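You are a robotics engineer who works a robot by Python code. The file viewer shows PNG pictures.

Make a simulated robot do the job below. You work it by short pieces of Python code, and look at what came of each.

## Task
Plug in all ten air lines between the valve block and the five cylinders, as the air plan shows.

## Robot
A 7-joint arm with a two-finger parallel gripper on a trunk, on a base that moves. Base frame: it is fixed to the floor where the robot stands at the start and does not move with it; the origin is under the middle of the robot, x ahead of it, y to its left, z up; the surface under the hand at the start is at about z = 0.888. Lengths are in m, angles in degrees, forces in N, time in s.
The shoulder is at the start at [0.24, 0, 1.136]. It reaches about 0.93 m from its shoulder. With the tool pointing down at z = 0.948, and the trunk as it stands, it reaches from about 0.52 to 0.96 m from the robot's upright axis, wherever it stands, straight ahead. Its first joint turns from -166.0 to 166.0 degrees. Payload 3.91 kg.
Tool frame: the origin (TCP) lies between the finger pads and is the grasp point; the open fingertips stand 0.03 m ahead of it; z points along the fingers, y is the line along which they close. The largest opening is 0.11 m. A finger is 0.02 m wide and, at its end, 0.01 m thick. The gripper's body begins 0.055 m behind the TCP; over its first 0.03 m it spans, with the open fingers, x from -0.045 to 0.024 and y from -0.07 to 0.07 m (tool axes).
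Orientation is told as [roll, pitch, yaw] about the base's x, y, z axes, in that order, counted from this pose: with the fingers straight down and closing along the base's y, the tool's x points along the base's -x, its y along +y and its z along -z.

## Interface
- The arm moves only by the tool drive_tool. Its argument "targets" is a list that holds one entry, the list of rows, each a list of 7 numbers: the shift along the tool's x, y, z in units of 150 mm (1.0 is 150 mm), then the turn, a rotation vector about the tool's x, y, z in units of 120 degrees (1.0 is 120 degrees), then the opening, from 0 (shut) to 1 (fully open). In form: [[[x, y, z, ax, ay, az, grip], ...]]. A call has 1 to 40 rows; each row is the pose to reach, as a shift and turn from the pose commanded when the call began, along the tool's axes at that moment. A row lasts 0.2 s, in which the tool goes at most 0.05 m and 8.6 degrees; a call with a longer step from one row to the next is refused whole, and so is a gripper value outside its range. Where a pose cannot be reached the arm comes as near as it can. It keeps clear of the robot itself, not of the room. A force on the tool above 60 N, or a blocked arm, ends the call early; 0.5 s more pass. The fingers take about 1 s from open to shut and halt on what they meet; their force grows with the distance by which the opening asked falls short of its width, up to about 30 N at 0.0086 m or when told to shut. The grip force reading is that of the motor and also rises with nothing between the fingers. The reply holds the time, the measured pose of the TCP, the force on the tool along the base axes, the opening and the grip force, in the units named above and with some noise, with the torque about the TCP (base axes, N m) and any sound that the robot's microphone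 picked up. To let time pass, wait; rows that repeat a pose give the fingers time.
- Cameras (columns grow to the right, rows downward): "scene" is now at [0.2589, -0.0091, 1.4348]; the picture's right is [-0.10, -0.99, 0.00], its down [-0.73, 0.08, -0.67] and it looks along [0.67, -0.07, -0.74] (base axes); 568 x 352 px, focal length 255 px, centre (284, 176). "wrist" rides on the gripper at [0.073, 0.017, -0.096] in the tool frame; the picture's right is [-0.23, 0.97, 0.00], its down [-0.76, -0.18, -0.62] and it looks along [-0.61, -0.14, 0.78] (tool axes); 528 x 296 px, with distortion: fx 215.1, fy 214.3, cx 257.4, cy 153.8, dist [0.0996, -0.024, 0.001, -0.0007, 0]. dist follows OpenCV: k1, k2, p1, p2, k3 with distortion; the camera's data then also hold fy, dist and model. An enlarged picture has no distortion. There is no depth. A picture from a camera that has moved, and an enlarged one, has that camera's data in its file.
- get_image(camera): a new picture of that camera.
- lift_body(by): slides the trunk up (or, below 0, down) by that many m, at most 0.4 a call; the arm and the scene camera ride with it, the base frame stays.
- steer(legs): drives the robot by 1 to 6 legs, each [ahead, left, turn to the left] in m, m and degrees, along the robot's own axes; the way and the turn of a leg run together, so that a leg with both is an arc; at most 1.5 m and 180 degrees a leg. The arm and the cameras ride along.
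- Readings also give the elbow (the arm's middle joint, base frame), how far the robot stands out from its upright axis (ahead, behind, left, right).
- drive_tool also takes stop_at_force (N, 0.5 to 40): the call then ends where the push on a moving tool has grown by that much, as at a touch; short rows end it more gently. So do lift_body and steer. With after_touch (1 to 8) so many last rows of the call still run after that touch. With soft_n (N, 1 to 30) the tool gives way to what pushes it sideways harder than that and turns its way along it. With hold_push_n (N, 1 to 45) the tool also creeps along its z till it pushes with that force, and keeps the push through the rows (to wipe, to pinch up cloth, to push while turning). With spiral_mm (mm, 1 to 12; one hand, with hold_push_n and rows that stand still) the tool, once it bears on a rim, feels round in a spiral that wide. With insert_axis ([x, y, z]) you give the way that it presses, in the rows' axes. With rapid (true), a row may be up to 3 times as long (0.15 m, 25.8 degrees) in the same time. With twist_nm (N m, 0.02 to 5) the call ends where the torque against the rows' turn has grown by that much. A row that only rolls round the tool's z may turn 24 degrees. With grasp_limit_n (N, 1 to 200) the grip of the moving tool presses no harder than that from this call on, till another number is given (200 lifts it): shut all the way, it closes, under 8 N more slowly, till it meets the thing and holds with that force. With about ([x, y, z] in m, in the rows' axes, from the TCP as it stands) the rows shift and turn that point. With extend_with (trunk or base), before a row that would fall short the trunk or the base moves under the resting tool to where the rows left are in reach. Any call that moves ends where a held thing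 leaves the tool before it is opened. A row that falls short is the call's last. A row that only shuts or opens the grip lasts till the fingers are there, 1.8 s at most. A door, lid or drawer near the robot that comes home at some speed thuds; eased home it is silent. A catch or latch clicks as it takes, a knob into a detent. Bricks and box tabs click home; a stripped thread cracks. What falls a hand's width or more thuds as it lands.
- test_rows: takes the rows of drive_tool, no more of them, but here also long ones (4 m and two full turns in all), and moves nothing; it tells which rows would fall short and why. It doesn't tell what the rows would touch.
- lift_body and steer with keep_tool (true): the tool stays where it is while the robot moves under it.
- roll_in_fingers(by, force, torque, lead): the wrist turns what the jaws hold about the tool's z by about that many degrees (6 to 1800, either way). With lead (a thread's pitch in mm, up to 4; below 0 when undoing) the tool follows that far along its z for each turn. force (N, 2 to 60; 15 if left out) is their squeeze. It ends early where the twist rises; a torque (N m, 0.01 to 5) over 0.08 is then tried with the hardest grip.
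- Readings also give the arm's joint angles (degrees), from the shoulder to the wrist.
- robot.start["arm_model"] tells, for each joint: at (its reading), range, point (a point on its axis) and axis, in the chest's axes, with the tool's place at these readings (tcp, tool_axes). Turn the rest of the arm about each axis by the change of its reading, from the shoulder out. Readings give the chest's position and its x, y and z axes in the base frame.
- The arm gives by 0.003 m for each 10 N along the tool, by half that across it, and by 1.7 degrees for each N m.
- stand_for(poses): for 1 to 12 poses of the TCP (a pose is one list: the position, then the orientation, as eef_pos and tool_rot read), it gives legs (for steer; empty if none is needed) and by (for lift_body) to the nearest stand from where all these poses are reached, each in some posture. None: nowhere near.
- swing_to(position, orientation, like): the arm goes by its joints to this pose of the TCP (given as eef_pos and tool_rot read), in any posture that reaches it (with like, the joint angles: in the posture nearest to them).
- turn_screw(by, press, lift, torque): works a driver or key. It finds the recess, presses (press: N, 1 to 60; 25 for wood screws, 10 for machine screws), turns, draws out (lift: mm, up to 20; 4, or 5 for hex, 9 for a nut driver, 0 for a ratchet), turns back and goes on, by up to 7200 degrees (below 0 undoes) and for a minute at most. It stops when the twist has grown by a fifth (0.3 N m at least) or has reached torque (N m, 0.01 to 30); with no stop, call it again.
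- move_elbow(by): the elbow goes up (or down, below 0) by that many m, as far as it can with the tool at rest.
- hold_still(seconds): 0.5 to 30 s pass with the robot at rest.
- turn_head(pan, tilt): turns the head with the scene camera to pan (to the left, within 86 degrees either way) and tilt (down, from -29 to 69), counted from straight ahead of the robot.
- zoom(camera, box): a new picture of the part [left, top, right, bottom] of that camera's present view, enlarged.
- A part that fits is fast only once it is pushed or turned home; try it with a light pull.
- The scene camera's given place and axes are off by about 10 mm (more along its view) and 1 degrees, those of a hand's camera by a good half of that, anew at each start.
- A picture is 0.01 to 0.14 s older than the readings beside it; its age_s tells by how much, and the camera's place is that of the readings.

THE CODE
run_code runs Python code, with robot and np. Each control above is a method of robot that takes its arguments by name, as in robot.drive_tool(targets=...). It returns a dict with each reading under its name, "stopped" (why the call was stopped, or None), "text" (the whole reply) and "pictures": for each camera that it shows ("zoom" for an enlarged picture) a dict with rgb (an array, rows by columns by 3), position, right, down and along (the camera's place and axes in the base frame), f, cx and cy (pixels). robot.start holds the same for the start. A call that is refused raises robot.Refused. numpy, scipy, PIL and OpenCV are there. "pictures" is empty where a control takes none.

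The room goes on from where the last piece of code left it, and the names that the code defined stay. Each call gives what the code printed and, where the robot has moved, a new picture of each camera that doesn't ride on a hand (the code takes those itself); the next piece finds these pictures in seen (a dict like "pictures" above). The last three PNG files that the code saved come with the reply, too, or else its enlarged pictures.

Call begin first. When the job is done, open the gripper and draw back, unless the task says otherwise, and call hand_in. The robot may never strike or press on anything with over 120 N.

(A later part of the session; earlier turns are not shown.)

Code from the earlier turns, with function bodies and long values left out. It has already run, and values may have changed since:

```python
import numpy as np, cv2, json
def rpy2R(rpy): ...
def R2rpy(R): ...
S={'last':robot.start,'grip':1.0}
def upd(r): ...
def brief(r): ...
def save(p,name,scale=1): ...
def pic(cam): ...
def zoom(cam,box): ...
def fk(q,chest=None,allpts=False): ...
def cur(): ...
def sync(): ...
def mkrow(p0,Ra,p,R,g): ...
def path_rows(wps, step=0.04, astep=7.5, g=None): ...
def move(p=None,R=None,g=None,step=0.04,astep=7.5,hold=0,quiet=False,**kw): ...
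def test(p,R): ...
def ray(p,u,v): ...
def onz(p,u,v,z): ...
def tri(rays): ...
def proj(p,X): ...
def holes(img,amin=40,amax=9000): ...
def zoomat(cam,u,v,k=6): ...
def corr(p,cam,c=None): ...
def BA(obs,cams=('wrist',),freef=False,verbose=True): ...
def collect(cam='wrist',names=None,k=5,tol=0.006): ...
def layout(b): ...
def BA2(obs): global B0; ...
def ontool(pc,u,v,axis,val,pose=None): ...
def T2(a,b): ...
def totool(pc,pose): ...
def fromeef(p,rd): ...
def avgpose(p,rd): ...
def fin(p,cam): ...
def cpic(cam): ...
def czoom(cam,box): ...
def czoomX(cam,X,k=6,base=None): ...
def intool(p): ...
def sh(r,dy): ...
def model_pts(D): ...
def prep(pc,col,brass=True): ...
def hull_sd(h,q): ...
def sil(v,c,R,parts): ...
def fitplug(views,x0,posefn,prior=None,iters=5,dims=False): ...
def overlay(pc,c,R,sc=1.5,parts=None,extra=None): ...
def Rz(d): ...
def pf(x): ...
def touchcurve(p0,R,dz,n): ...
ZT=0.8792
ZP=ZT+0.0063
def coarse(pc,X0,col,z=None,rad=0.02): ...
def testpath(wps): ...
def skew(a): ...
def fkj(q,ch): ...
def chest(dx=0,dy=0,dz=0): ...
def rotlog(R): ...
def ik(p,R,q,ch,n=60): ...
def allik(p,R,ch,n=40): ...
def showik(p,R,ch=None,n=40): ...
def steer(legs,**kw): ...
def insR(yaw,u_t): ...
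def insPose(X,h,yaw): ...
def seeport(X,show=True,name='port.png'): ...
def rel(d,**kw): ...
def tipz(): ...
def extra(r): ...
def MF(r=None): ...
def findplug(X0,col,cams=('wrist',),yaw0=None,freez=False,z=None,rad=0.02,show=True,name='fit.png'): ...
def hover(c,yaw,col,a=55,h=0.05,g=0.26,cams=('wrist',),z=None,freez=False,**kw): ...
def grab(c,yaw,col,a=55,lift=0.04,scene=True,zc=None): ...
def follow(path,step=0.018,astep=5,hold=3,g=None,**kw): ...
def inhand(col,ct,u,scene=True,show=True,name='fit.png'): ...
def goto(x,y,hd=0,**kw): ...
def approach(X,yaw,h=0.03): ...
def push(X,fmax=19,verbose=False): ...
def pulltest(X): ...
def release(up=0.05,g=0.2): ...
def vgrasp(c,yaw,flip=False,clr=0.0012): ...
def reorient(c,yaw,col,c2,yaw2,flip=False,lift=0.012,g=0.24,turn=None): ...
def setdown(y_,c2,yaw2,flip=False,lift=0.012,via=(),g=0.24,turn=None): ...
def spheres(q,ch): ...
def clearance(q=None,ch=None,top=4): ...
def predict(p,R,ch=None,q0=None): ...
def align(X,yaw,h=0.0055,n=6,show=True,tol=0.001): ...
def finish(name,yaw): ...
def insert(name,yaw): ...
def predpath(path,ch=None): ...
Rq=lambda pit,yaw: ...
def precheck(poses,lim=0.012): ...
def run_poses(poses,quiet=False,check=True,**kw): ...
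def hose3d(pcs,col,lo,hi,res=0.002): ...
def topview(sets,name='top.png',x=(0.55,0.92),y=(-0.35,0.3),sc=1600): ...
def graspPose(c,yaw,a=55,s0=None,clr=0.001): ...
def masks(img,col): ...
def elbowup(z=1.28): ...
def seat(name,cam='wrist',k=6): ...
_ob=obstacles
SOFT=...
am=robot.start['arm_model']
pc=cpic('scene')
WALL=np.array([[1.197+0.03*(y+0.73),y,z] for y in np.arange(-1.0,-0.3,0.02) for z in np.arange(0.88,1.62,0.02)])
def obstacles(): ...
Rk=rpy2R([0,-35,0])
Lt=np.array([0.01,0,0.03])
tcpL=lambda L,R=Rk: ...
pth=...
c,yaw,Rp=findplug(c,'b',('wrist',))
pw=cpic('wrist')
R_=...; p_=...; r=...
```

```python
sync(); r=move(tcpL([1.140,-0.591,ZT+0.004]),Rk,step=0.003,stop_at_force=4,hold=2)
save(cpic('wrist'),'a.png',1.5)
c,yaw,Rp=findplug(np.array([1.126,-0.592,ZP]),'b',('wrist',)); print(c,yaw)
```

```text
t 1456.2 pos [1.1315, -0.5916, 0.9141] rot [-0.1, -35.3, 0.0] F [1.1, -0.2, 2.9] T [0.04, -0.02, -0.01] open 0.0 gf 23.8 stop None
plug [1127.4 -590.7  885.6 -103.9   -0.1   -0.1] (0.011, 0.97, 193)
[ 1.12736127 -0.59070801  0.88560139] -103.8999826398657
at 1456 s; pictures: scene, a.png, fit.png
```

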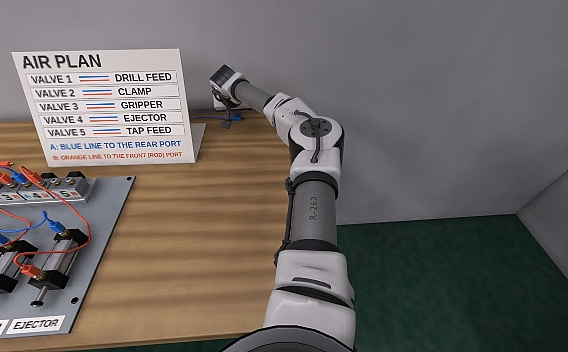

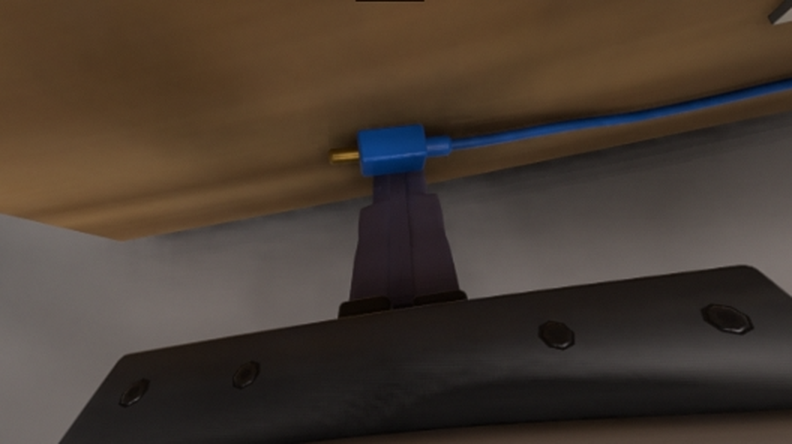

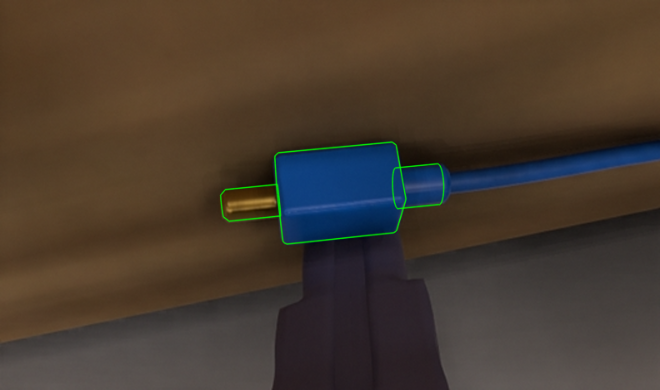

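```python
sync(); r=move(tcpL([1.102,-0.591,ZT+0.0055]),Rk,step=0.003,stop_at_force=4,hold=2)
r=rel([0.008,0,0.004],step=0.004,quiet=True); r=rel([0.0,0,0.035],step=0.008,hold=2)
save(cpic('wrist'),'a.png',2)
c,yaw,Rp=findplug(np.array([1.088,-0.588,ZP]),'b',('wrist',)); print(c,yaw)
save(czoomX('scene',np.array([1.08,-0.55,0.9]),4),'b.png',2)
```

```text
NOTE: stopped in row 6: the force on the tool changed by as much as was asked; the commanded pose now lies on the row's line, as far along as the tool got ["stopped in row 6: the force on the tool changed by as much as was asked; the commanded pose now lies on the row's line, as far along as the tool got"]
t 1457.9 pos [1.1196, -0.591, 0.9124] rot [-0.2, -35.2, 0.0] F [-0.7, -0.4, 0.1] T [-0.03, 0.02, 0.03] open 0.0 gf 23.8 stop stopped in row 6: the force on the tool changed by as much as was asked; the commanded pose now lies on the row's line, as far along as the tool got
t 1460.3 pos [1.1271, -0.5913, 0.9504] rot [-0.2, -35.2, 0.0] F [0.0, -0.3, 0.3] T [0.05, 0.0, -0.03] open 0.0 gf 23.6 stop None
plug [1111.7 -587.2  885.9 -108.7    0.2    0. ] (0.043, 0.95, 219)
[ 1.11173922 -0.58723793  0.88585624] -108.73837425097554
at 1460 s; pictures: scene, a.png, fit.png, b.png
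```

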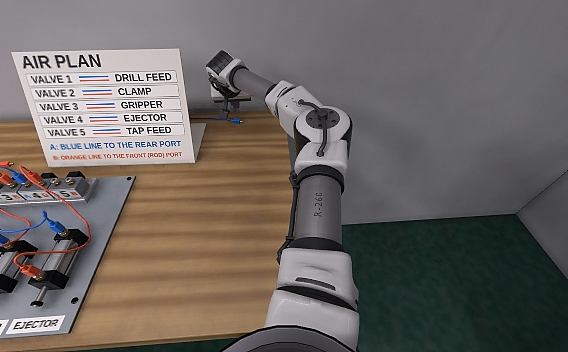

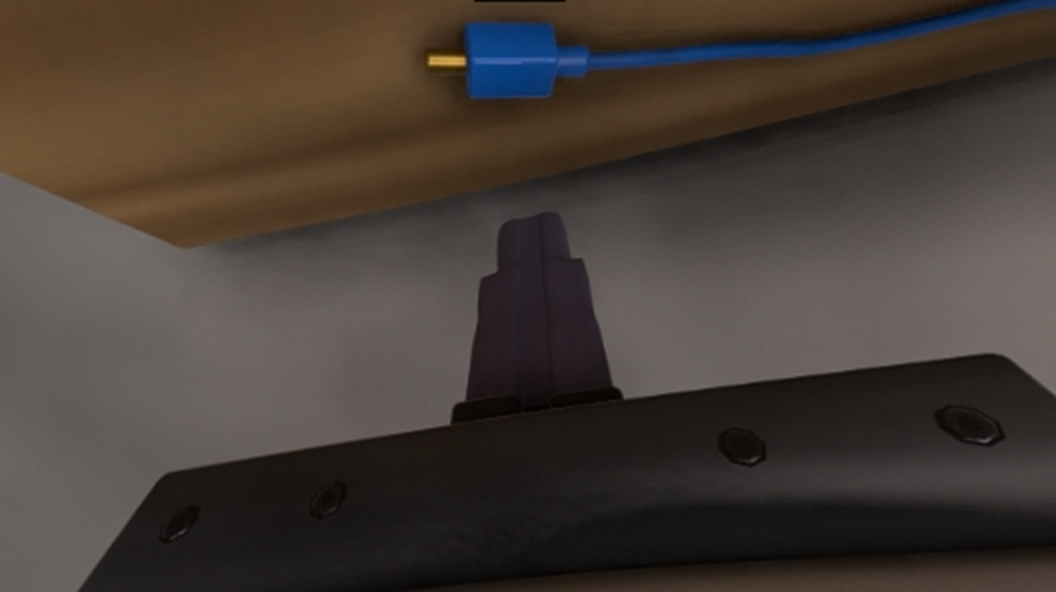

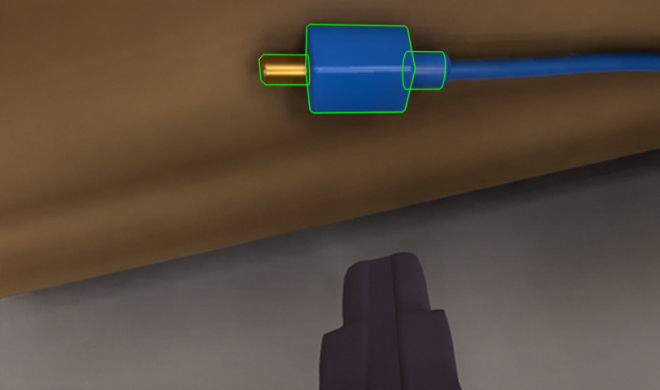

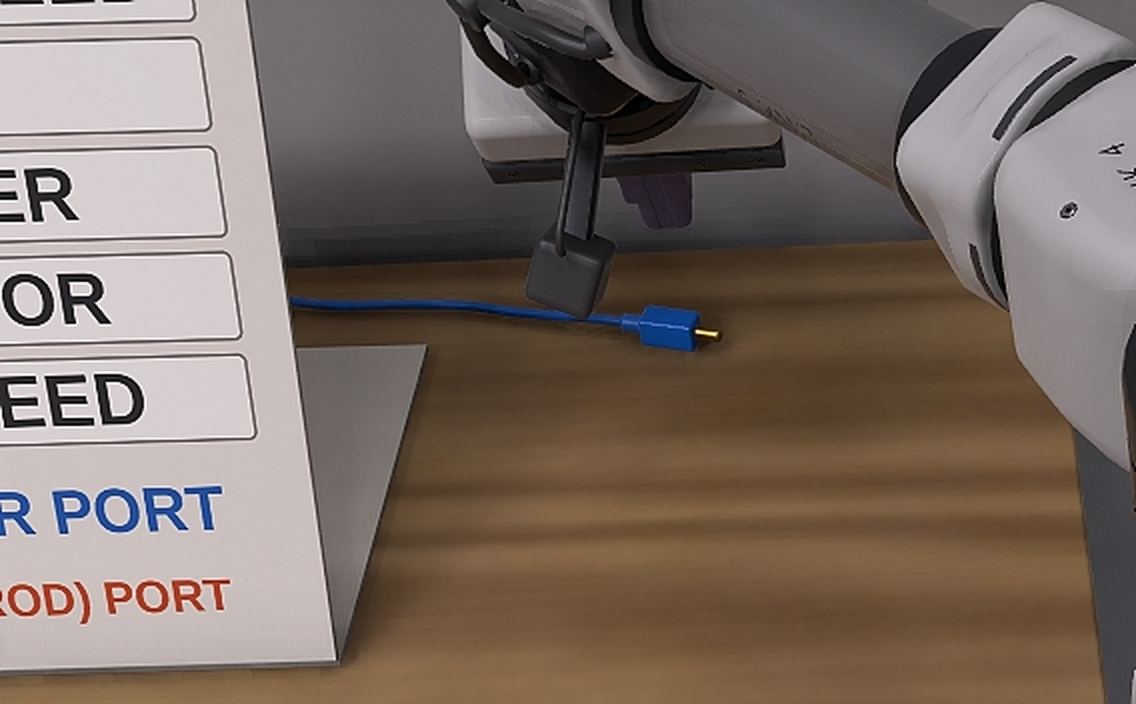

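```python
Rk2=rpy2R([0,-18,0])
pth=[(tcpL([1.128,-0.590,ZT+0.035],Rk2),Rk2),(tcpL([1.128,-0.590,ZT+0.005],Rk2),Rk2),(tcpL([1.075,-0.590,ZT+0.005],Rk2),Rk2)]
predpath(pth)
sync(); r=follow(pth[:1],step=0.008,astep=3,hold=2)
if 'out of reach' not in r['text']:
    sync(); r=move(*pth[1],step=0.003,stop_at_force=4,hold=2)
    save(cpic('wrist'),'a.png',1.5)
    if not r['stopped']:
        sync(); r=move(*pth[2],step=0.003,stop_at_force=5,hold=2)
    p_,R_=cur(); L=p_+R_@Lt; print(L)
    r=rel([0.008,0,0.004],step=0.004,quiet=True); r=rel([0.0,0,0.03],step=0.008,hold=2)
    c,yaw,Rp=findplug(np.array([L[0]-0.012,-0.583,ZP]),'b',('wrist',)); print(c,yaw)
    save(czoomX('scene',np.array([1.08,-0.55,0.9]),4),'b.png',2)
```

```text
predict True [   1.   91.  -90.   18.  -95.   74. -163.] [ 0.71 -0.66  1.13] [(('box', 'wall'), 0.045), (('body', 'card'), 0.048), (('wrist', 'card'), 0.052), (('body', 'wall'), 0.068)]
  predict True [   1.   89.  -90.   18.  -95.   72. -163.] [ 0.71 -0.66  1.12] [(('body', 'card'), 0.044), (('box', 'wall'), 0.044), (('wrist', 'card'), 0.049), (('body', 'wall'), 0.068)]
  predict True [  20.   90.  -93.   56.  -99.   73. -142.] [ 0.7  -0.77  1.12] [(('body', 'card'), 0.041), (('wrist', 'card'), 0.046), (('cam', 'card'), 0.068), (('flange', 'card'), 0.068)]
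t 1462.2 pos [1.1265, -0.5895, 0.947] rot [0.0, -18.2, -0.4] F [-1.3, -0.8, 0.2] T [-0.03, -0.01, -0.03] open 0.0 gf 23.2 stop None
[3.6, 91.6, -90.4, 22.4, -95.0, 74.2, -160.3] [0.7108, -0.6719, 1.1327] []
t 1465.0 pos [1.1286, -0.5908, 0.9164] rot [0.1, -17.9, 0.5] F [0.0, 0.1, 0.7] T [-0.07, 0.0, -0.02] open 0.0 gf 23.3 stop None
t 1469.2 pos [1.0758, -0.5893, 0.9154] rot [0.1, -17.9, 0.0] F [0.2, 0.1, -0.7] T [0.0, 0.0, -0.01] open 0.0 gf 22.8 stop None
[ 1.07550474 -0.58924764  0.88377865]
t 1471.5 pos [1.0848, -0.5881, 0.9498] rot [0.2, -17.9, 0.0] F [-0.3, -0.1, -0.9] T [0.0, -0.02, -0.01] open 0.0 gf 23.4 stop None
plug [1072.2 -571.   885.5 -128.2    0.1    0.1] (0.013, 0.99, 209)
[ 1.07218633 -0.57099051  0.88552418] -128.24705736094654
at 1472 s; pictures: scene, a.png, fit.png, b.png
```

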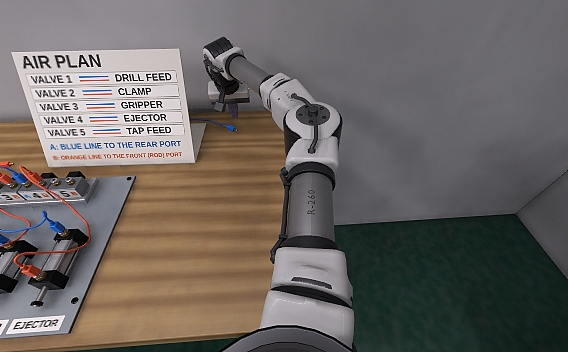

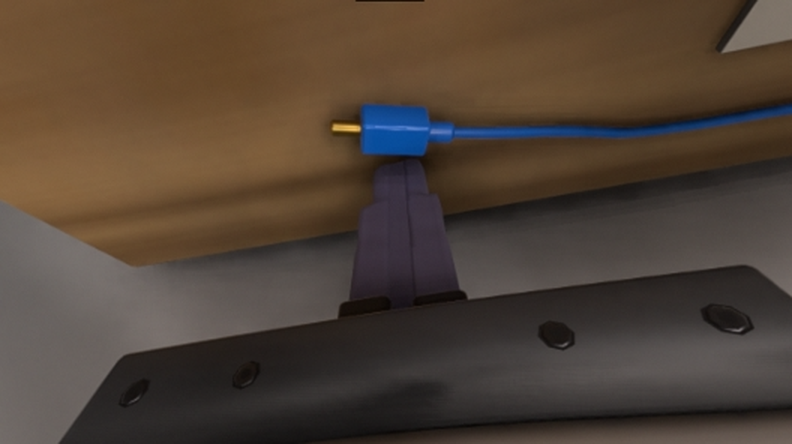

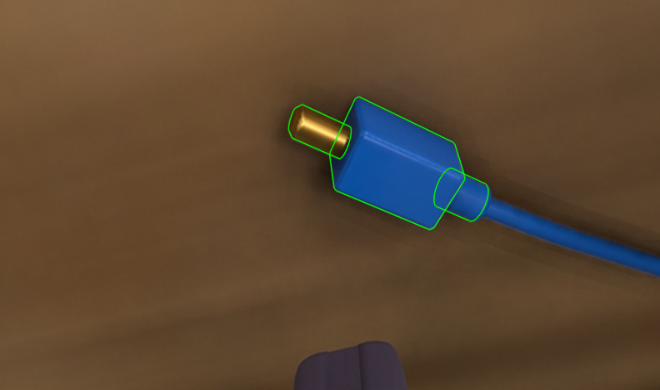

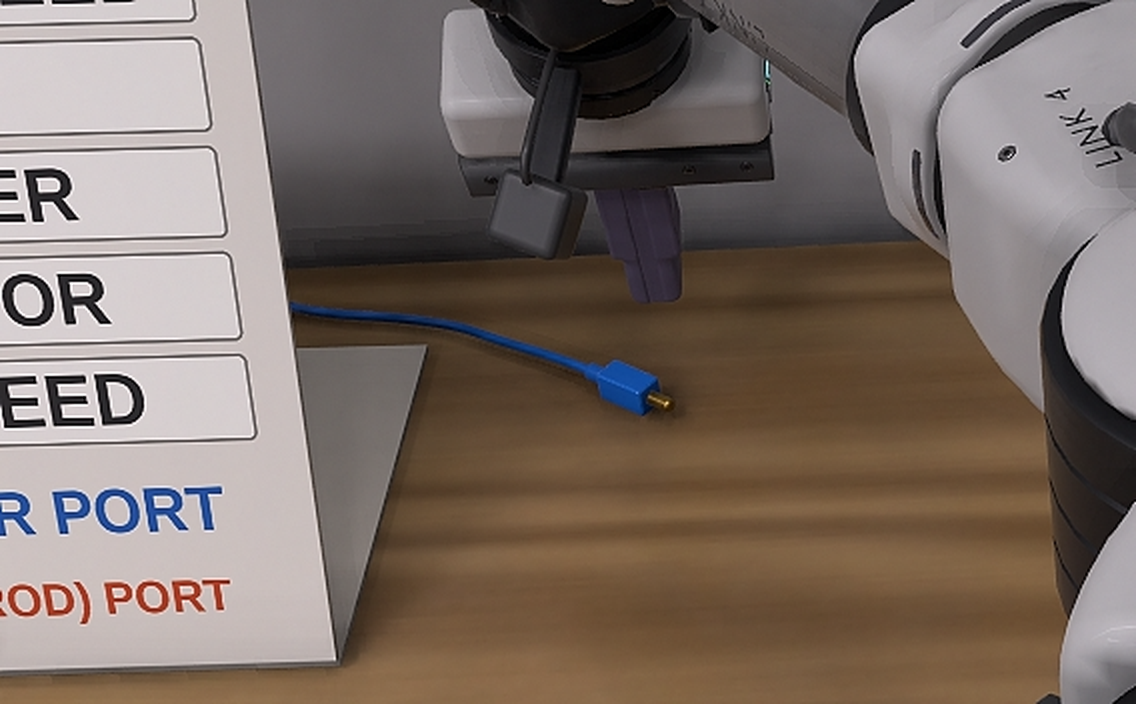

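```python
cK,yK=c.copy(),yaw
sync(); r=follow([([1.0,-0.66,1.05],[0,-25,0]),([0.90,-0.72,1.15],[0,-40,0])],step=0.02,astep=5,hold=1,g=0.26)
def tgrasp(c,yaw,t=-20,clr=0.0015):
    R=rpy2R([0,t,yaw-180]); s=np.sin(np.radians(abs(t)))
    return np.array([c[0],c[1],c[2]-0.0063+clr+0.01*s])-R@np.array([0,0,0.030])-0.003*np.array([np.cos(np.radians(yaw)),np.sin(np.radians(yaw)),0]),R
p,R=tgrasp(cK,yK); showik(p,R)
ch=chest(); q=np.array(S['last']['joint angles'],float); print(q)
for j6 in (40,15):
    q2=q.copy(); q2[5]=j6; pp,RR,_,_=fkj(q2,ch); print(j6,pp.round(3),RR[:,2].round(2),clearance(q2,ch))
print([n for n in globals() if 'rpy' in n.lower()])
```

```text
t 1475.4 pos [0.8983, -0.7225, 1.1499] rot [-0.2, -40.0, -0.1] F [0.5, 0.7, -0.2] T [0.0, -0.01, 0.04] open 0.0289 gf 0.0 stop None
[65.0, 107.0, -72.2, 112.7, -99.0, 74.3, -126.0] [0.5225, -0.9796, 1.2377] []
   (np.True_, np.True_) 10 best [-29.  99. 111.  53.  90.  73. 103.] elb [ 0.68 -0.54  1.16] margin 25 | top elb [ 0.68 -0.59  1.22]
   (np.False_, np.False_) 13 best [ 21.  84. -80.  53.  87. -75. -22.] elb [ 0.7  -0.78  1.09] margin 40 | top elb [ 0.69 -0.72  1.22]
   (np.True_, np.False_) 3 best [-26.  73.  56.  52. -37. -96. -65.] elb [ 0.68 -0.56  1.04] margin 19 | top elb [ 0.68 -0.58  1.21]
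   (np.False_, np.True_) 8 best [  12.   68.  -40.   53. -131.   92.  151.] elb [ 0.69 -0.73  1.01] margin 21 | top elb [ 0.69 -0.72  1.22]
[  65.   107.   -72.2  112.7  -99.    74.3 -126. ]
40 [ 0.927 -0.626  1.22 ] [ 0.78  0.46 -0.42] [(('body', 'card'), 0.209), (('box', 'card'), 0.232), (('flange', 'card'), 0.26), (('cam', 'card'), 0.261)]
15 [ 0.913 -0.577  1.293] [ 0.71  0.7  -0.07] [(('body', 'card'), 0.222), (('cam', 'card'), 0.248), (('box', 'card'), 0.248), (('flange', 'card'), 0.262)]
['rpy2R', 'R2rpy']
at 1475 s; pictures: scene
```

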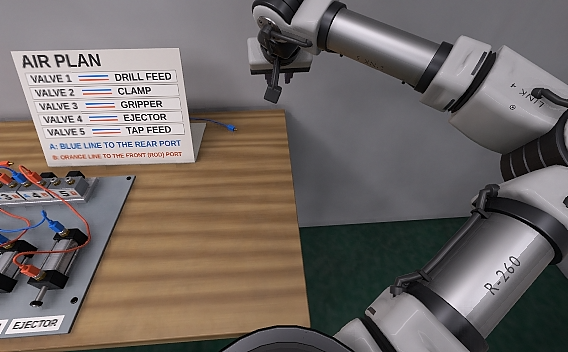

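```python
r=goto(-0.03,-0.72); sync()
def swingq(q2):
    ch=chest(); pp,RR,_,_=fkj(np.array(q2,float),ch)
    q=np.array(S['last']['joint angles'],float)
    for t in (0.25,0.5,0.75,1): 
        qq=q+(np.array(q2)-q)*t; print('  ',fkj(qq,ch)[0].round(2),clearance(qq,ch,top=1))
    r=upd(robot.swing_to(position=[float(v) for v in pp],orientation=[float(v) for v in R2rpy(RR)],like=[float(v) for v in q2])); sync(); brief(r); print(r['joint angles'],r['elbow']); return r
q=np.array(S['last']['joint angles'],float); q2=q.copy(); q2[5]=16
r=swingq(q2)
q=np.array(S['last']['joint angles'],float); q3=q.copy(); q3[4]+=180; q3[5]*=-1; q3[6]+=180; print(q3)
r=swingq(q3)
```

```text
t 1477.0 pos [0.756, -0.7533, 1.1495] rot [-0.2, -40.0, 0.0] F [0.2, -0.1, 0.2] T [0.0, -0.02, 0.01] open 0.0289 gf 0.1 stop None
[-0.0296, -0.7149, 0.1] [0.1081, -0.7169, 1.1219]
   [ 0.78 -0.71  1.17] [(('cam', 'table'), 0.286)]
   [ 0.78 -0.67  1.21] [(('cam', 'table'), 0.296)]
   [ 0.78 -0.64  1.25] [(('cam', 'table'), 0.311)]
   [ 0.77 -0.61  1.29] [(('cam', 'table'), 0.329)]
t 1479.0 pos [0.771, -0.6084, 1.2905] rot [77.8, -67.2, -34.9] F [-0.1, 1.0, 0.5] T [0.01, -0.02, -0.01] open 0.0289 gf 0.1 stop None
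[64.6, 106.2, -71.8, 112.7, -98.9, 16.8, -126.8] [0.3872, -1.0126, 1.2337]
[ 64.6 106.2 -71.8 112.7  81.1 -16.8  53.2]
   [ 0.74 -0.59  1.31] [(('box', 'card'), 0.349)]
   [ 0.75 -0.59  1.34] [(('body', 'card'), 0.341)]
   [ 0.77 -0.61  1.33] [(('body', 'card'), 0.34)]
   [ 0.77 -0.61  1.29] [(('cam', 'table'), 0.328)]
t 1483.6 pos [0.7705, -0.6115, 1.2899] rot [77.7, -67.2, -34.8] F [-0.7, 0.3, 0.8] T [0.02, -0.02, 0.0] open 0.0289 gf 0.0 stop None
[66.7, 111.6, -75.0, 113.1, 81.4, -11.1, 56.9] [0.3712, -1.0076, 1.2616]
at 1484 s; pictures: scene
```

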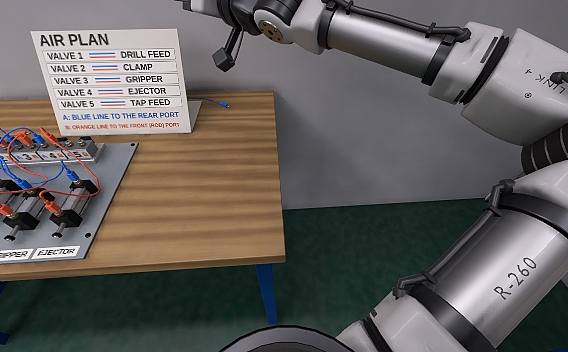

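```python
q=np.array(S['last']['joint angles'],float); q2=q.copy(); q2[5]=-70
r=swingq(q2)
sync(); r=follow([([0.78,-0.72,1.12],[0,-25,50])],step=0.02,astep=6,hold=1)
r=goto(0.11,-0.70); sync(); elbowup(1.27)
p,R=tgrasp(cK,yK)
pth=[([1.0,-0.64,1.04],R),(p+[0,0,0.04],R),(p,R)]
predpath(pth)
r=follow(pth[:2],step=0.015,astep=5,hold=3)
c,yaw,Rp=findplug(cK,'b',('wrist',),yaw0=yK); print(c,yaw,clearance())
```

```text
[ 0.78 -0.64  1.25] [(('cam', 'table'), 0.309)]
   [ 0.78 -0.68  1.21] [(('cam', 'table'), 0.294)]
   [ 0.78 -0.72  1.17] [(('cam', 'table'), 0.283)]
   [ 0.76 -0.76  1.15] [(('cam', 'table'), 0.277)]
t 1485.7 pos [0.7569, -0.7603, 1.1518] rot [-0.7, -41.4, -1.6] F [-0.6, -0.1, 1.0] T [0.01, 0.01, -0.01] open 0.0289 gf 0.0 stop None
[66.0, 108.7, -73.2, 113.3, 79.8, -73.1, 56.4] [0.3743, -1.0148, 1.2438]
t 1488.8 pos [0.7824, -0.7194, 1.1206] rot [-0.4, -25.0, 50.1] F [0.6, 1.0, -0.4] T [-0.01, 0.0, 0.01] open 0.0289 gf 0.1 stop None
[53.6, 99.6, -71.9, 91.2, 104.1, -82.9, -9.0] [0.4423, -0.9825, 1.193] []
t 1490.4 pos [0.9209, -0.7054, 1.1204] rot [-0.2, -24.9, 50.0] F [0.4, -0.4, 1.1] T [0.02, -0.01, -0.03] open 0.0289 gf 0.0 stop None
[0.106, -0.7048, 0.3] [0.2453, -0.7021, 1.1205]
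elbow [56.7, 114.4, -85.8, 91.1, 120.4, -69.1, -14.8] [0.5573, -0.9554, 1.2694]
  predict True [ 36. 108. -97.  73. 115. -70. -17.] [ 0.64 -0.88  1.23] [(('body', 'card'), 0.134), (('box', 'card'), 0.138), (('body', 'wall'), 0.148), (('flange', 'card'), 0.159)]
  predict True [  18.   98. -102.   50.  112.  -68.  -23.] [ 0.7  -0.78  1.16] [(('body', 'card'), 0.071), (('box', 'card'), 0.075), (('body', 'wall'), 0.083), (('wrist', 'card'), 0.087)]
  predict True [  18.   95. -103.   50.  110.  -65.  -24.] [ 0.7  -0.78  1.14] [(('box', 'card'), 0.075), (('body', 'table'), 0.075), (('body', 'card'), 0.076), (('body', 'wall'), 0.083)]
t 1496.4 pos [1.0654, -0.5765, 0.9516] rot [-0.2, -20.2, 51.7] F [0.0, -0.1, 0.4] T [-0.02, -0.02, -0.02] open 0.0289 gf 0.0 stop None
[19.6, 95.8, -96.5, 51.5, 105.7, -69.7, -21.6] [0.6972, -0.7903, 1.1483] []
plug [1071.5 -571.3  885.7 -127.9   -0.2    0.3] (0.028, 0.95, 197)
[ 1.07153895 -0.57130086  0.88569004] -127.93756459586723 [(('body', 'card'), 0.07), (('box', 'card'), 0.075), (('body', 'wall'), 0.086), (('wrist', 'card'), 0.087)]
at 1496 s; pictures: scene, fit.png
```

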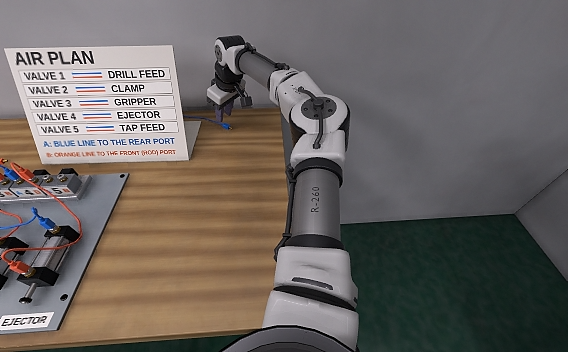

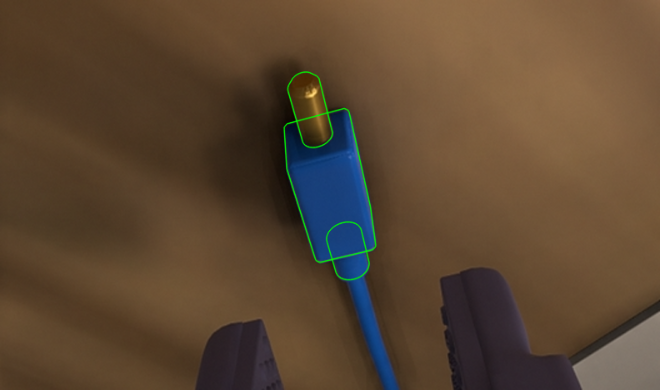

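```python
c[2]=ZP; p,R=tgrasp(c,yaw)
sync(); r=move(p+[0,0,0.012],R,step=0.015,hold=2,quiet=True)
sync(); r=move(p,R,step=0.003,stop_at_force=5,hold=2)
r=move(g=0,hold=3)
save(cpic('wrist'),'c.png',1.5)
if 0.0105<r['opening']<0.0135:
    sync(); r=follow([([1.07,-0.59,0.96],[0,-25,52]),([1.08,-0.66,1.06],[0,-42,50])],step=0.008,astep=3,hold=2,stop_at_force=4)
    save(czoomX('scene',np.array([1.08,-0.55,0.95]),3),'a.png',2)
    predpath([([1.08,-0.66,1.06],[0,-42,50]),([1.085,-0.78,1.13],[0,-52,48]),([1.08,-0.90,1.16],[0,-55,48])],ch=chest(0,-0.12))
```

```text
t 1499.0 pos [1.0676, -0.5779, 0.9109] rot [0.2, -19.9, 52.0] F [0.1, 1.7, 1.5] T [0.03, -0.02, 0.01] open 0.0288 gf 0.1 stop None
t 1500.6 pos [1.0661, -0.5785, 0.9108] rot [-0.2, -20.2, 52.2] F [-1.4, 0.4, 2.8] T [0.05, 0.03, 0.02] open 0.0121 gf 29.8 stop None
t 1508.2 pos [1.083, -0.661, 1.0601] rot [0.1, -41.7, 49.7] F [1.0, 0.0, -0.2] T [0.0, -0.01, 0.02] open 0.0121 gf 29.7 stop None
[35.6, 96.3, -83.4, 60.0, 110.9, -61.2, -28.2] [0.6548, -0.8811, 1.1578] []
  predict True [ 26.  98. -87.  61. 107. -56. -17.] [ 0.68 -0.94  1.17] [(('body', 'wall'), 0.084), (('box', 'wall'), 0.114), (('flange', 'wall'), 0.13), (('wrist', 'wall'), 0.136)]
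  predict True [ 38.  97. -78.  62. 113. -57. -27.] [ 0.65 -1.02  1.17] [(('body', 'wall'), 0.083), (('box', 'wall'), 0.114), (('flange', 'wall'), 0.134), (('wrist', 'wall'), 0.147)]
  predict True [ 44.  97. -71.  53. 118. -65. -41.] [ 0.62 -1.05  1.16] [(('body', 'wall'), 0.086), (('box', 'wall'), 0.118), (('flange', 'wall'), 0.138), (('wrist', 'wall'), 0.155)]
at 1508 s; pictures: scene, c.png, a.png
```

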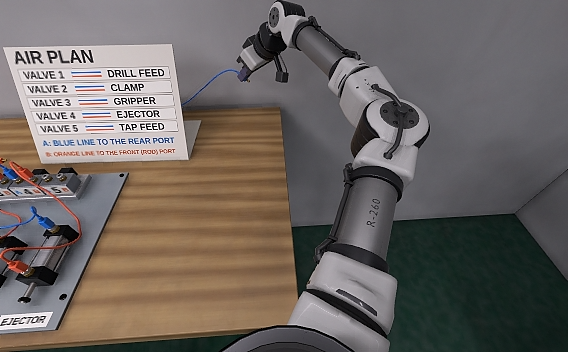

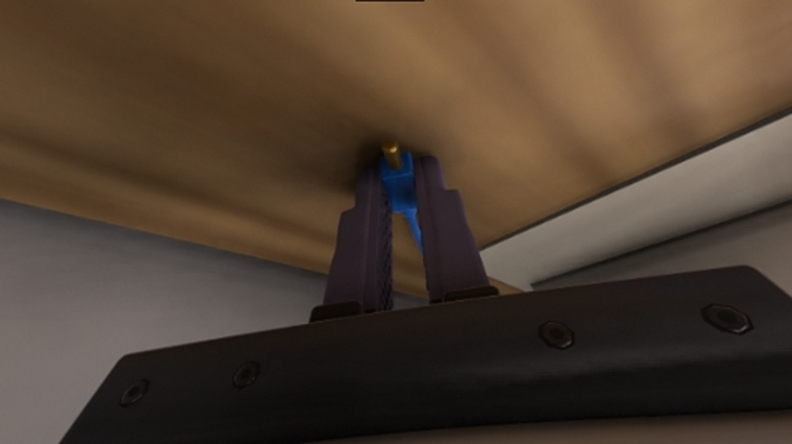

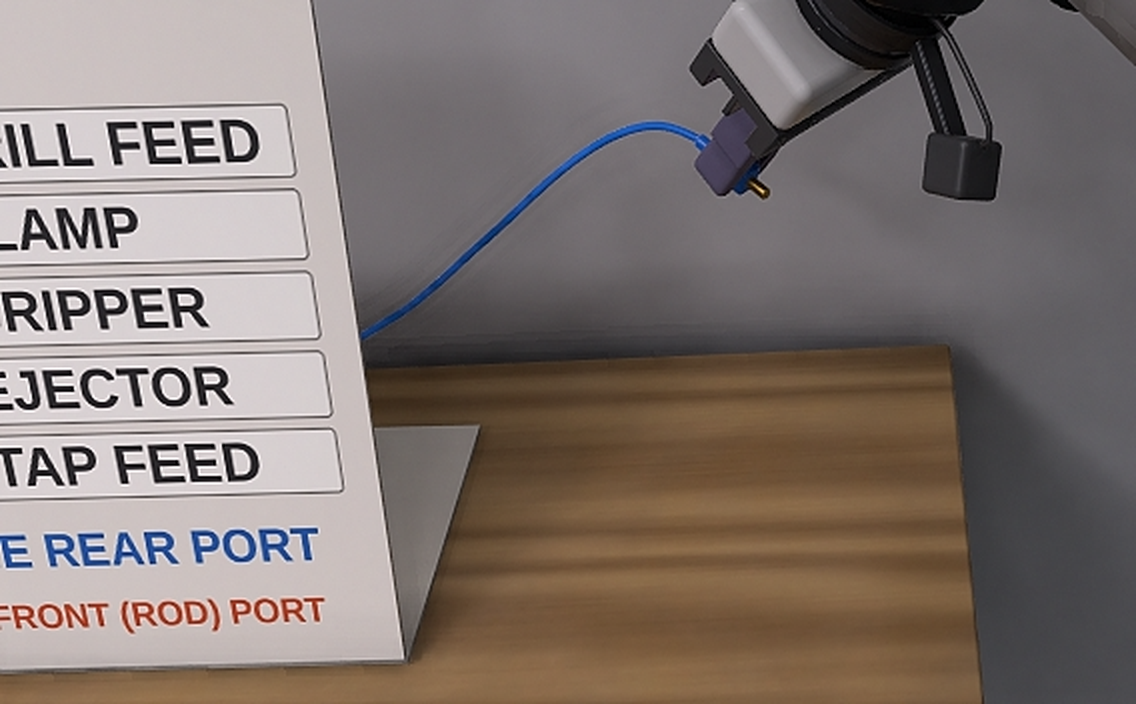

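```python
r=goto(0.11,-0.83,keep_tool=True); sync()
r=follow([([1.09,-0.78,1.12],[0,-50,50]),([1.09,-0.90,1.15],[0,-54,50])],step=0.008,astep=3,hold=2,stop_at_force=3)
save(czoomX('scene',np.array([1.08,-0.6,0.98]),2.5),'a.png',2)
```

```text
t 1511.5 pos [1.0804, -0.6582, 1.0601] rot [0.1, -41.7, 49.8] F [0.3, -0.5, -0.5] T [0.01, 0.04, 0.01] open 0.0121 gf 29.7 stop None
[0.1124, -0.8301, 0.2] [0.2505, -0.8306, 1.1158]
t 1522.4 pos [1.0918, -0.9012, 1.1506] rot [-0.4, -53.8, 50.5] F [0.2, 0.1, -0.7] T [0.02, 0.02, -0.01] open 0.0121 gf 30.3 stop None
[41.5, 95.0, -70.1, 50.2, 116.6, -67.4, -43.5] [0.6395, -1.0421, 1.1642] []
at 1523 s; pictures: scene, a.png
```

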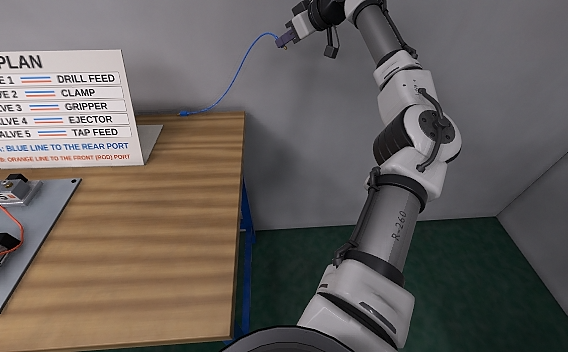

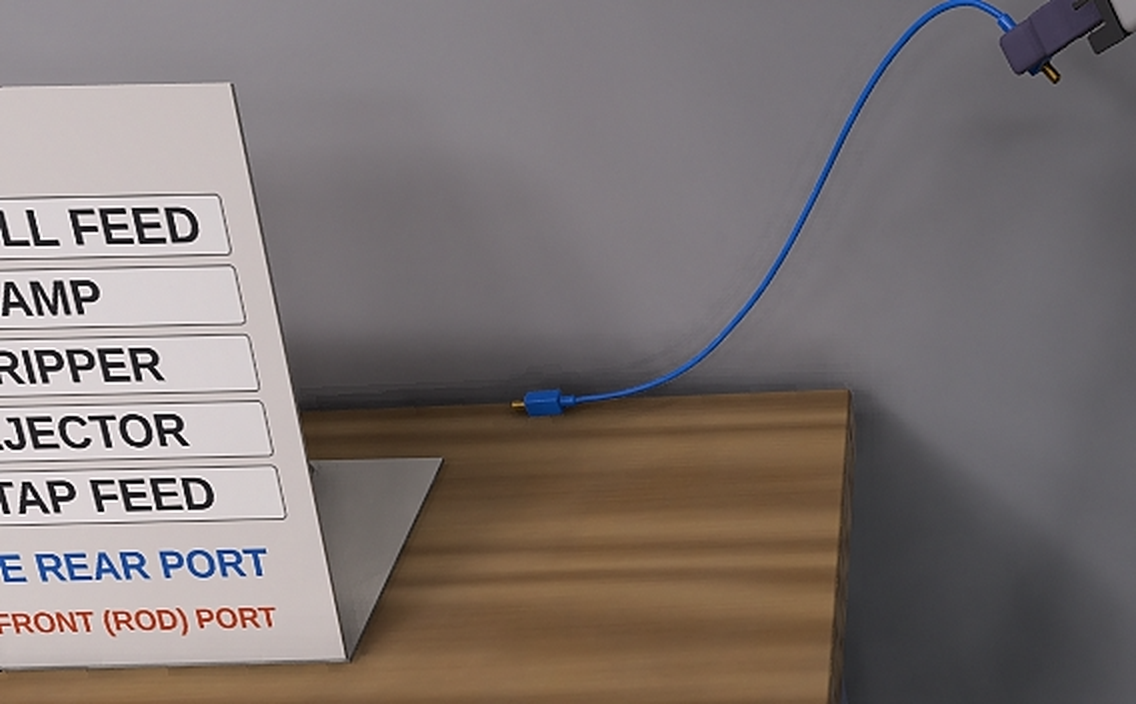

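```python
pth=[([1.00,-0.90,1.15],[0,-52,44]),([0.88,-0.84,1.14],[0,-48,30])]
predpath(pth)
sync(); r=follow(pth,step=0.01,astep=3,hold=2,stop_at_force=3)
save(czoomX('scene',np.array([1.0,-0.62,0.95]),2.5),'a.png',2)
r=goto(-0.10,-0.72,keep_tool=True); sync()
pth=[([0.76,-0.74,1.10],[0,-42,16]),([0.68,-0.66,1.02],[0,-32,6]),([0.62,-0.63,0.935],[0,-20,3])]
predpath(pth)
r=follow(pth,step=0.012,astep=3,hold=2)
save(cpic('scene'),'b.png',2)
```

```text
predict True [ 60.  96. -73.  83. 112. -59. -22.] [ 0.56 -1.12  1.16] [(('body', 'wall'), 0.17), (('box', 'wall'), 0.197), (('flange', 'wall'), 0.221), (('wrist', 'wall'), 0.237)]
  predict True [ 75. 108. -76. 117.  97. -48.  21.] [ 0.47 -1.15  1.24] [(('body', 'wall'), 0.307), (('box', 'wall'), 0.321), (('flange', 'wall'), 0.353), (('wrist', 'wall'), 0.375)]
t 1532.5 pos [0.8791, -0.8376, 1.1386] rot [0.2, -48.2, 29.6] F [-0.4, -0.4, 0.4] T [0.04, 0.03, -0.01] open 0.0121 gf 29.7 stop None
[74.6, 108.0, -75.8, 117.3, 96.6, -47.7, 21.7] [0.473, -1.1492, 1.2405] []
t 1538.0 pos [0.8782, -0.834, 1.1391] rot [0.2, -48.2, 29.6] F [-0.2, 0.6, -0.5] T [0.02, -0.01, 0.01] open 0.0121 gf 30.1 stop None
[-0.1039, -0.7176, 0.0] [0.0361, -0.7183, 1.1197]
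  predict True [ 60. 111. -88. 101.  90. -51.  33.] [ 0.34 -0.99  1.25] [(('cam', 'table'), 0.226), (('body', 'table'), 0.248), (('flange', 'table'), 0.274), (('wrist', 'table'), 0.305)]
  predict True [ 53. 115. -95. 115.  82. -59.  65.] [ 0.36 -0.96  1.27] [(('cam', 'table'), 0.168), (('body', 'table'), 0.176), (('flange', 'table'), 0.208), (('wrist', 'table'), 0.247)]
  predict True [  46.  112. -102.  120.   83.  -63.   74.] [ 0.39 -0.94  1.25] [(('body', 'table'), 0.097), (('cam', 'table'), 0.109), (('flange', 'table'), 0.135), (('wrist', 'table'), 0.18)]
t 1545.7 pos [0.6199, -0.6296, 0.9371] rot [0.1, -19.9, 2.8] F [0.4, 0.6, -1.4] T [0.03, 0.04, 0.0] open 0.0121 gf 30.2 stop None
[47.7, 104.0, -96.7, 119.7, 79.7, -70.4, 72.7] [0.4, -0.9529, 1.2036] []
at 1546 s; pictures: scene, a.png, b.png
```

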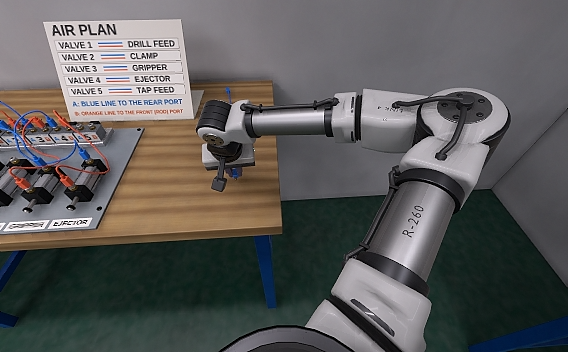

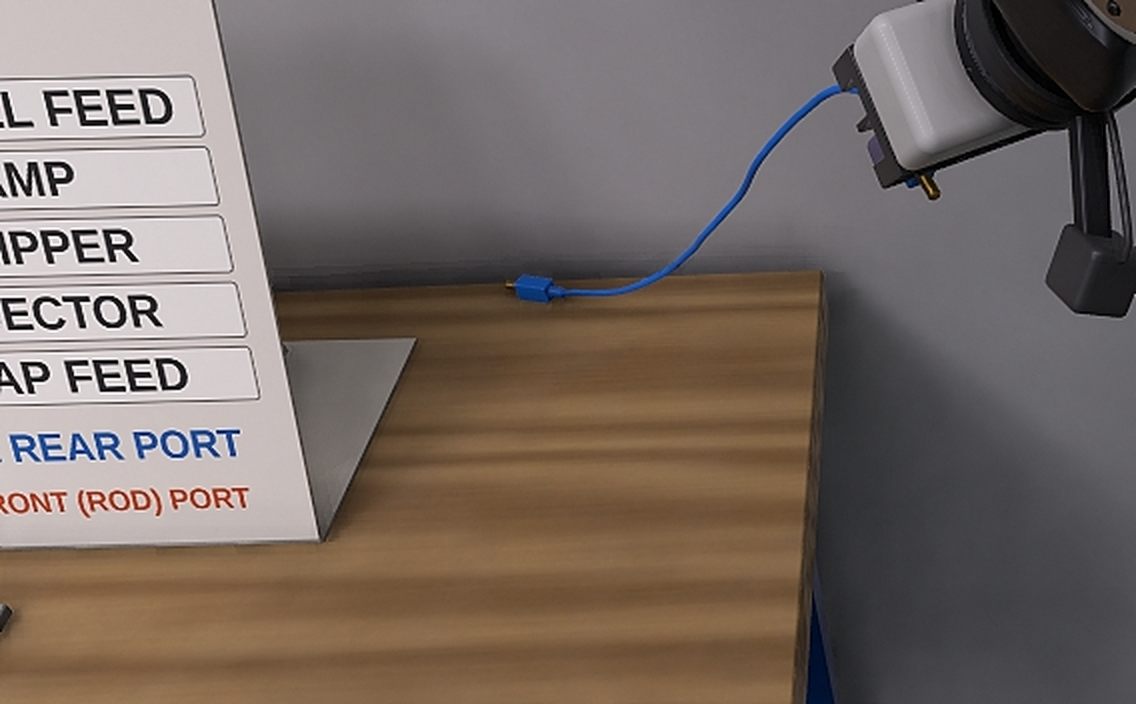

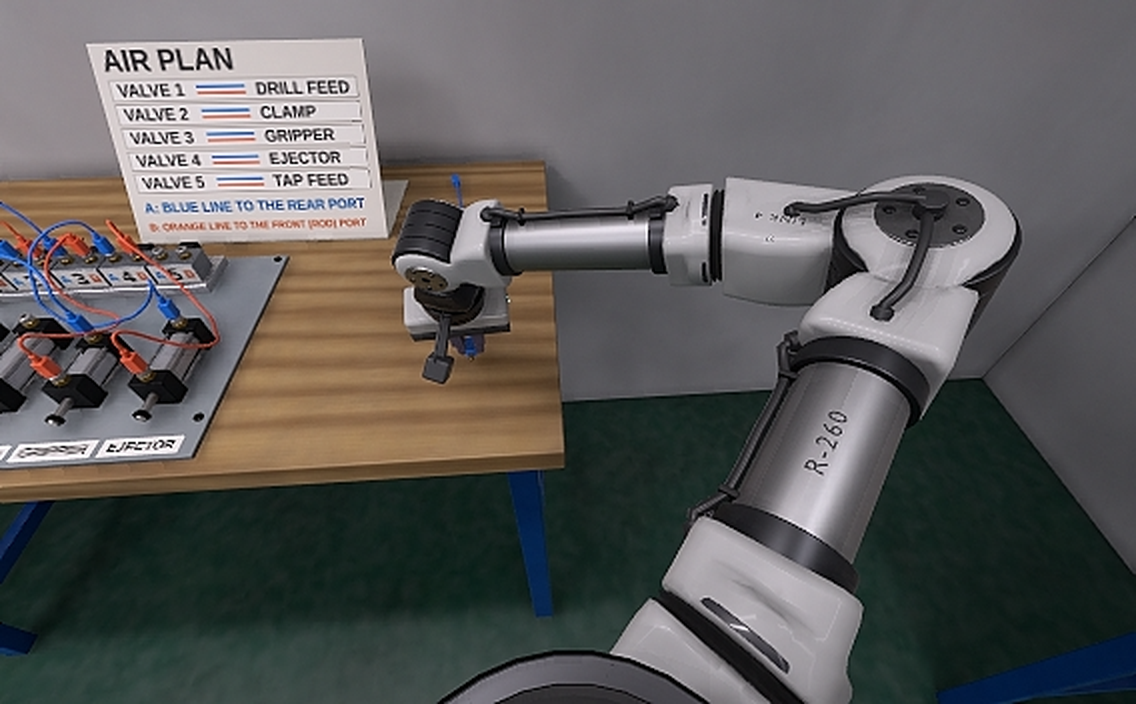

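```python
sync(); r=move([0.62,-0.63,0.9108],rpy2R([0,-20,3]),step=0.003,stop_at_force=4,hold=2)
r=move(g=0.26,hold=2,quiet=True); r=rel([0,0,0.05],step=0.012,hold=2)
c,yaw,Rp=findplug(np.array([0.627,-0.63,ZP]),'b',('wrist',),yaw0=183); print(c,yaw)
p,R,ct,u=graspPose(c,yaw)
pth=[([0.64,-0.63,1.02],[0,15,yaw-180]),(p+[0,0,0.05],R),(p,R)]
predpath(pth)
```

```text
NOTE: stopped in row 10: the force on the tool changed by as much as was asked; the commanded pose now lies on the row's line, as far along as the tool got ["stopped in row 10: the force on the tool changed by as much as was asked; the commanded pose now lies on the row's line, as far along as the tool got"]
t 1548.2 pos [0.6197, -0.6295, 0.9127] rot [0.2, -20.0, 2.7] F [0.2, -0.6, 0.5] T [-0.01, -0.01, 0.01] open 0.0121 gf 30.2 stop stopped in row 10: the force on the tool changed by as much as was asked; the commanded pose now lies on the row's line, as far along as the tool got
t 1550.9 pos [0.6195, -0.6309, 0.962] rot [0.2, -20.0, 2.7] F [0.4, 0.3, 0.4] T [0.0, 0.01, -0.01] open 0.0289 gf 0.1 stop None
plug [ 628.4 -629.3  885.4 -177.2   -0.2    0.2] (0.018, 0.91, 201)
[ 0.62835909 -0.62932979  0.88540966] -177.17378720731733
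  predict True [  35.  105.  -91.   87.  116. -100.   50.] [ 0.44 -0.89  1.21] [(('body', 'table'), 0.184), (('flange', 'table'), 0.223), (('cam', 'table'), 0.245), (('wrist', 'table'), 0.271)]
  predict False [   6.  109. -147.   53.  163. -115.   20.] [ 0.49 -0.73  1.21] [(('body', 'table'), 0.091), (('flange', 'table'), 0.108), (('wrist', 'table'), 0.128), (('fore', 'table'), 0.16)]
  predict False [   4.  102. -147.   47.  160. -115.   19.] [ 0.5  -0.73  1.16] [(('body', 'table'), 0.042), (('flange', 'table'), 0.058), (('wrist', 'table'), 0.076), (('fore', 'table'), 0.109)]
at 1551 s; pictures: scene, fit.png
```

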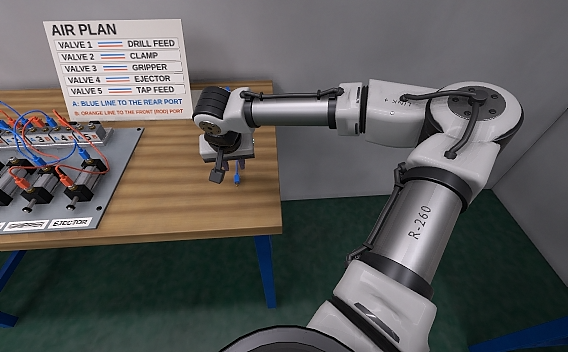

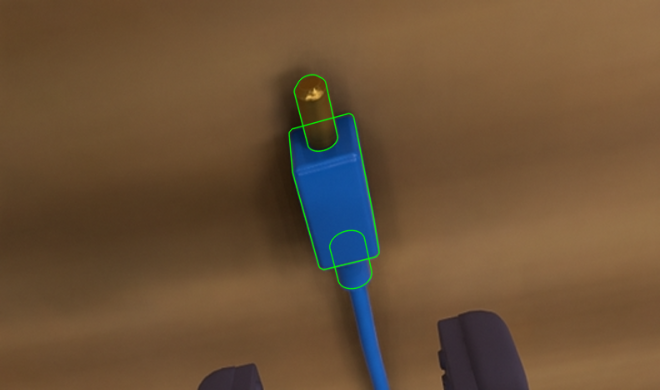

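```python
for dx,dy in[(0.06,-0.03),(0.10,-0.03),(0.14,-0.03),(0.1,-0.08)]:
    print(dx,dy); predpath(pth,ch=chest(dx,dy))
```

```text
0.06 -0.03
  predict True [ 37. 106. -89.  99. 119. -96.  60.] [ 0.49 -0.93  1.22] [(('body', 'table'), 0.184), (('flange', 'table'), 0.223), (('cam', 'table'), 0.245), (('wrist', 'table'), 0.271)]
  predict True [  21.   99. -111.   70.  144. -115.   45.] [ 0.54 -0.84  1.16] [(('body', 'table'), 0.092), (('flange', 'table'), 0.108), (('wrist', 'table'), 0.126), (('fore', 'table'), 0.152)]
  predict True [  19.   95. -114.   68.  141. -112.   43.] [ 0.55 -0.84  1.14] [(('body', 'table'), 0.042), (('flange', 'table'), 0.058), (('wrist', 'table'), 0.076), (('fore', 'table'), 0.104)]
0.1 -0.03
  predict True [ 41. 106. -87. 108. 120. -94.  64.] [ 0.52 -0.95  1.22] [(('body', 'table'), 0.184), (('flange', 'table'), 0.223), (('cam', 'table'), 0.245), (('wrist', 'table'), 0.271)]
  predict True [  28.   93. -100.   81.  138. -115.   57.] [ 0.57 -0.88  1.13] [(('body', 'table'), 0.092), (('flange', 'table'), 0.108), (('wrist', 'table'), 0.126), (('fore', 'table'), 0.148)]
  predict True [  27.   89. -103.   80.  134. -113.   54.] [ 0.57 -0.88  1.1 ] [(('body', 'table'), 0.042), (('flange', 'table'), 0.058), (('wrist', 'table'), 0.076), (('fore', 'table'), 0.1)]
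0.14 -0.03
  predict True [ 44. 107. -85. 115. 121. -92.  69.] [ 0.55 -0.96  1.23] [(('body', 'table'), 0.184), (('flange', 'table'), 0.223), (('cam', 'table'), 0.245), (('wrist', 'table'), 0.271)]
  predict True [  32.   93.  -99.   91.  139. -111.   61.] [ 0.6  -0.91  1.13] [(('body', 'table'), 0.092), (('flange', 'table'), 0.108), (('wrist', 'table'), 0.126), (('fore', 'table'), 0.148)]
  predict True [  31.   89. -103.   90.  135. -108.   59.] [ 0.6 -0.9  1.1] [(('body', 'table'), 0.042), (('flange', 'table'), 0.058), (('wrist', 'table'), 0.076), (('fore', 'table'), 0.1)]
0.1 -0.08
  predict True [ 33. 106. -88. 104. 120. -94.  69.] [ 0.55 -0.96  1.22] [(('body', 'table'), 0.184), (('flange', 'table'), 0.223), (('cam', 'table'), 0.245), (('wrist', 'table'), 0.271)]
  predict True [  21.   91.  -98.   78.  139. -114.   61.] [ 0.58 -0.9   1.12] [(('body', 'table'), 0.092), (('flange', 'table'), 0.108), (('wrist', 'table'), 0.126), (('fore', 'table'), 0.147)]
  predict True [  21.   87. -101.   76.  134. -112.   57.] [ 0.58 -0.89  1.09] [(('body', 'table'), 0.042), (('flange', 'table'), 0.058), (('wrist', 'table'), 0.076), (('fore', 'table'), 0.099)]
at 1551 s; pictures: none, as the robot has not moved
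```

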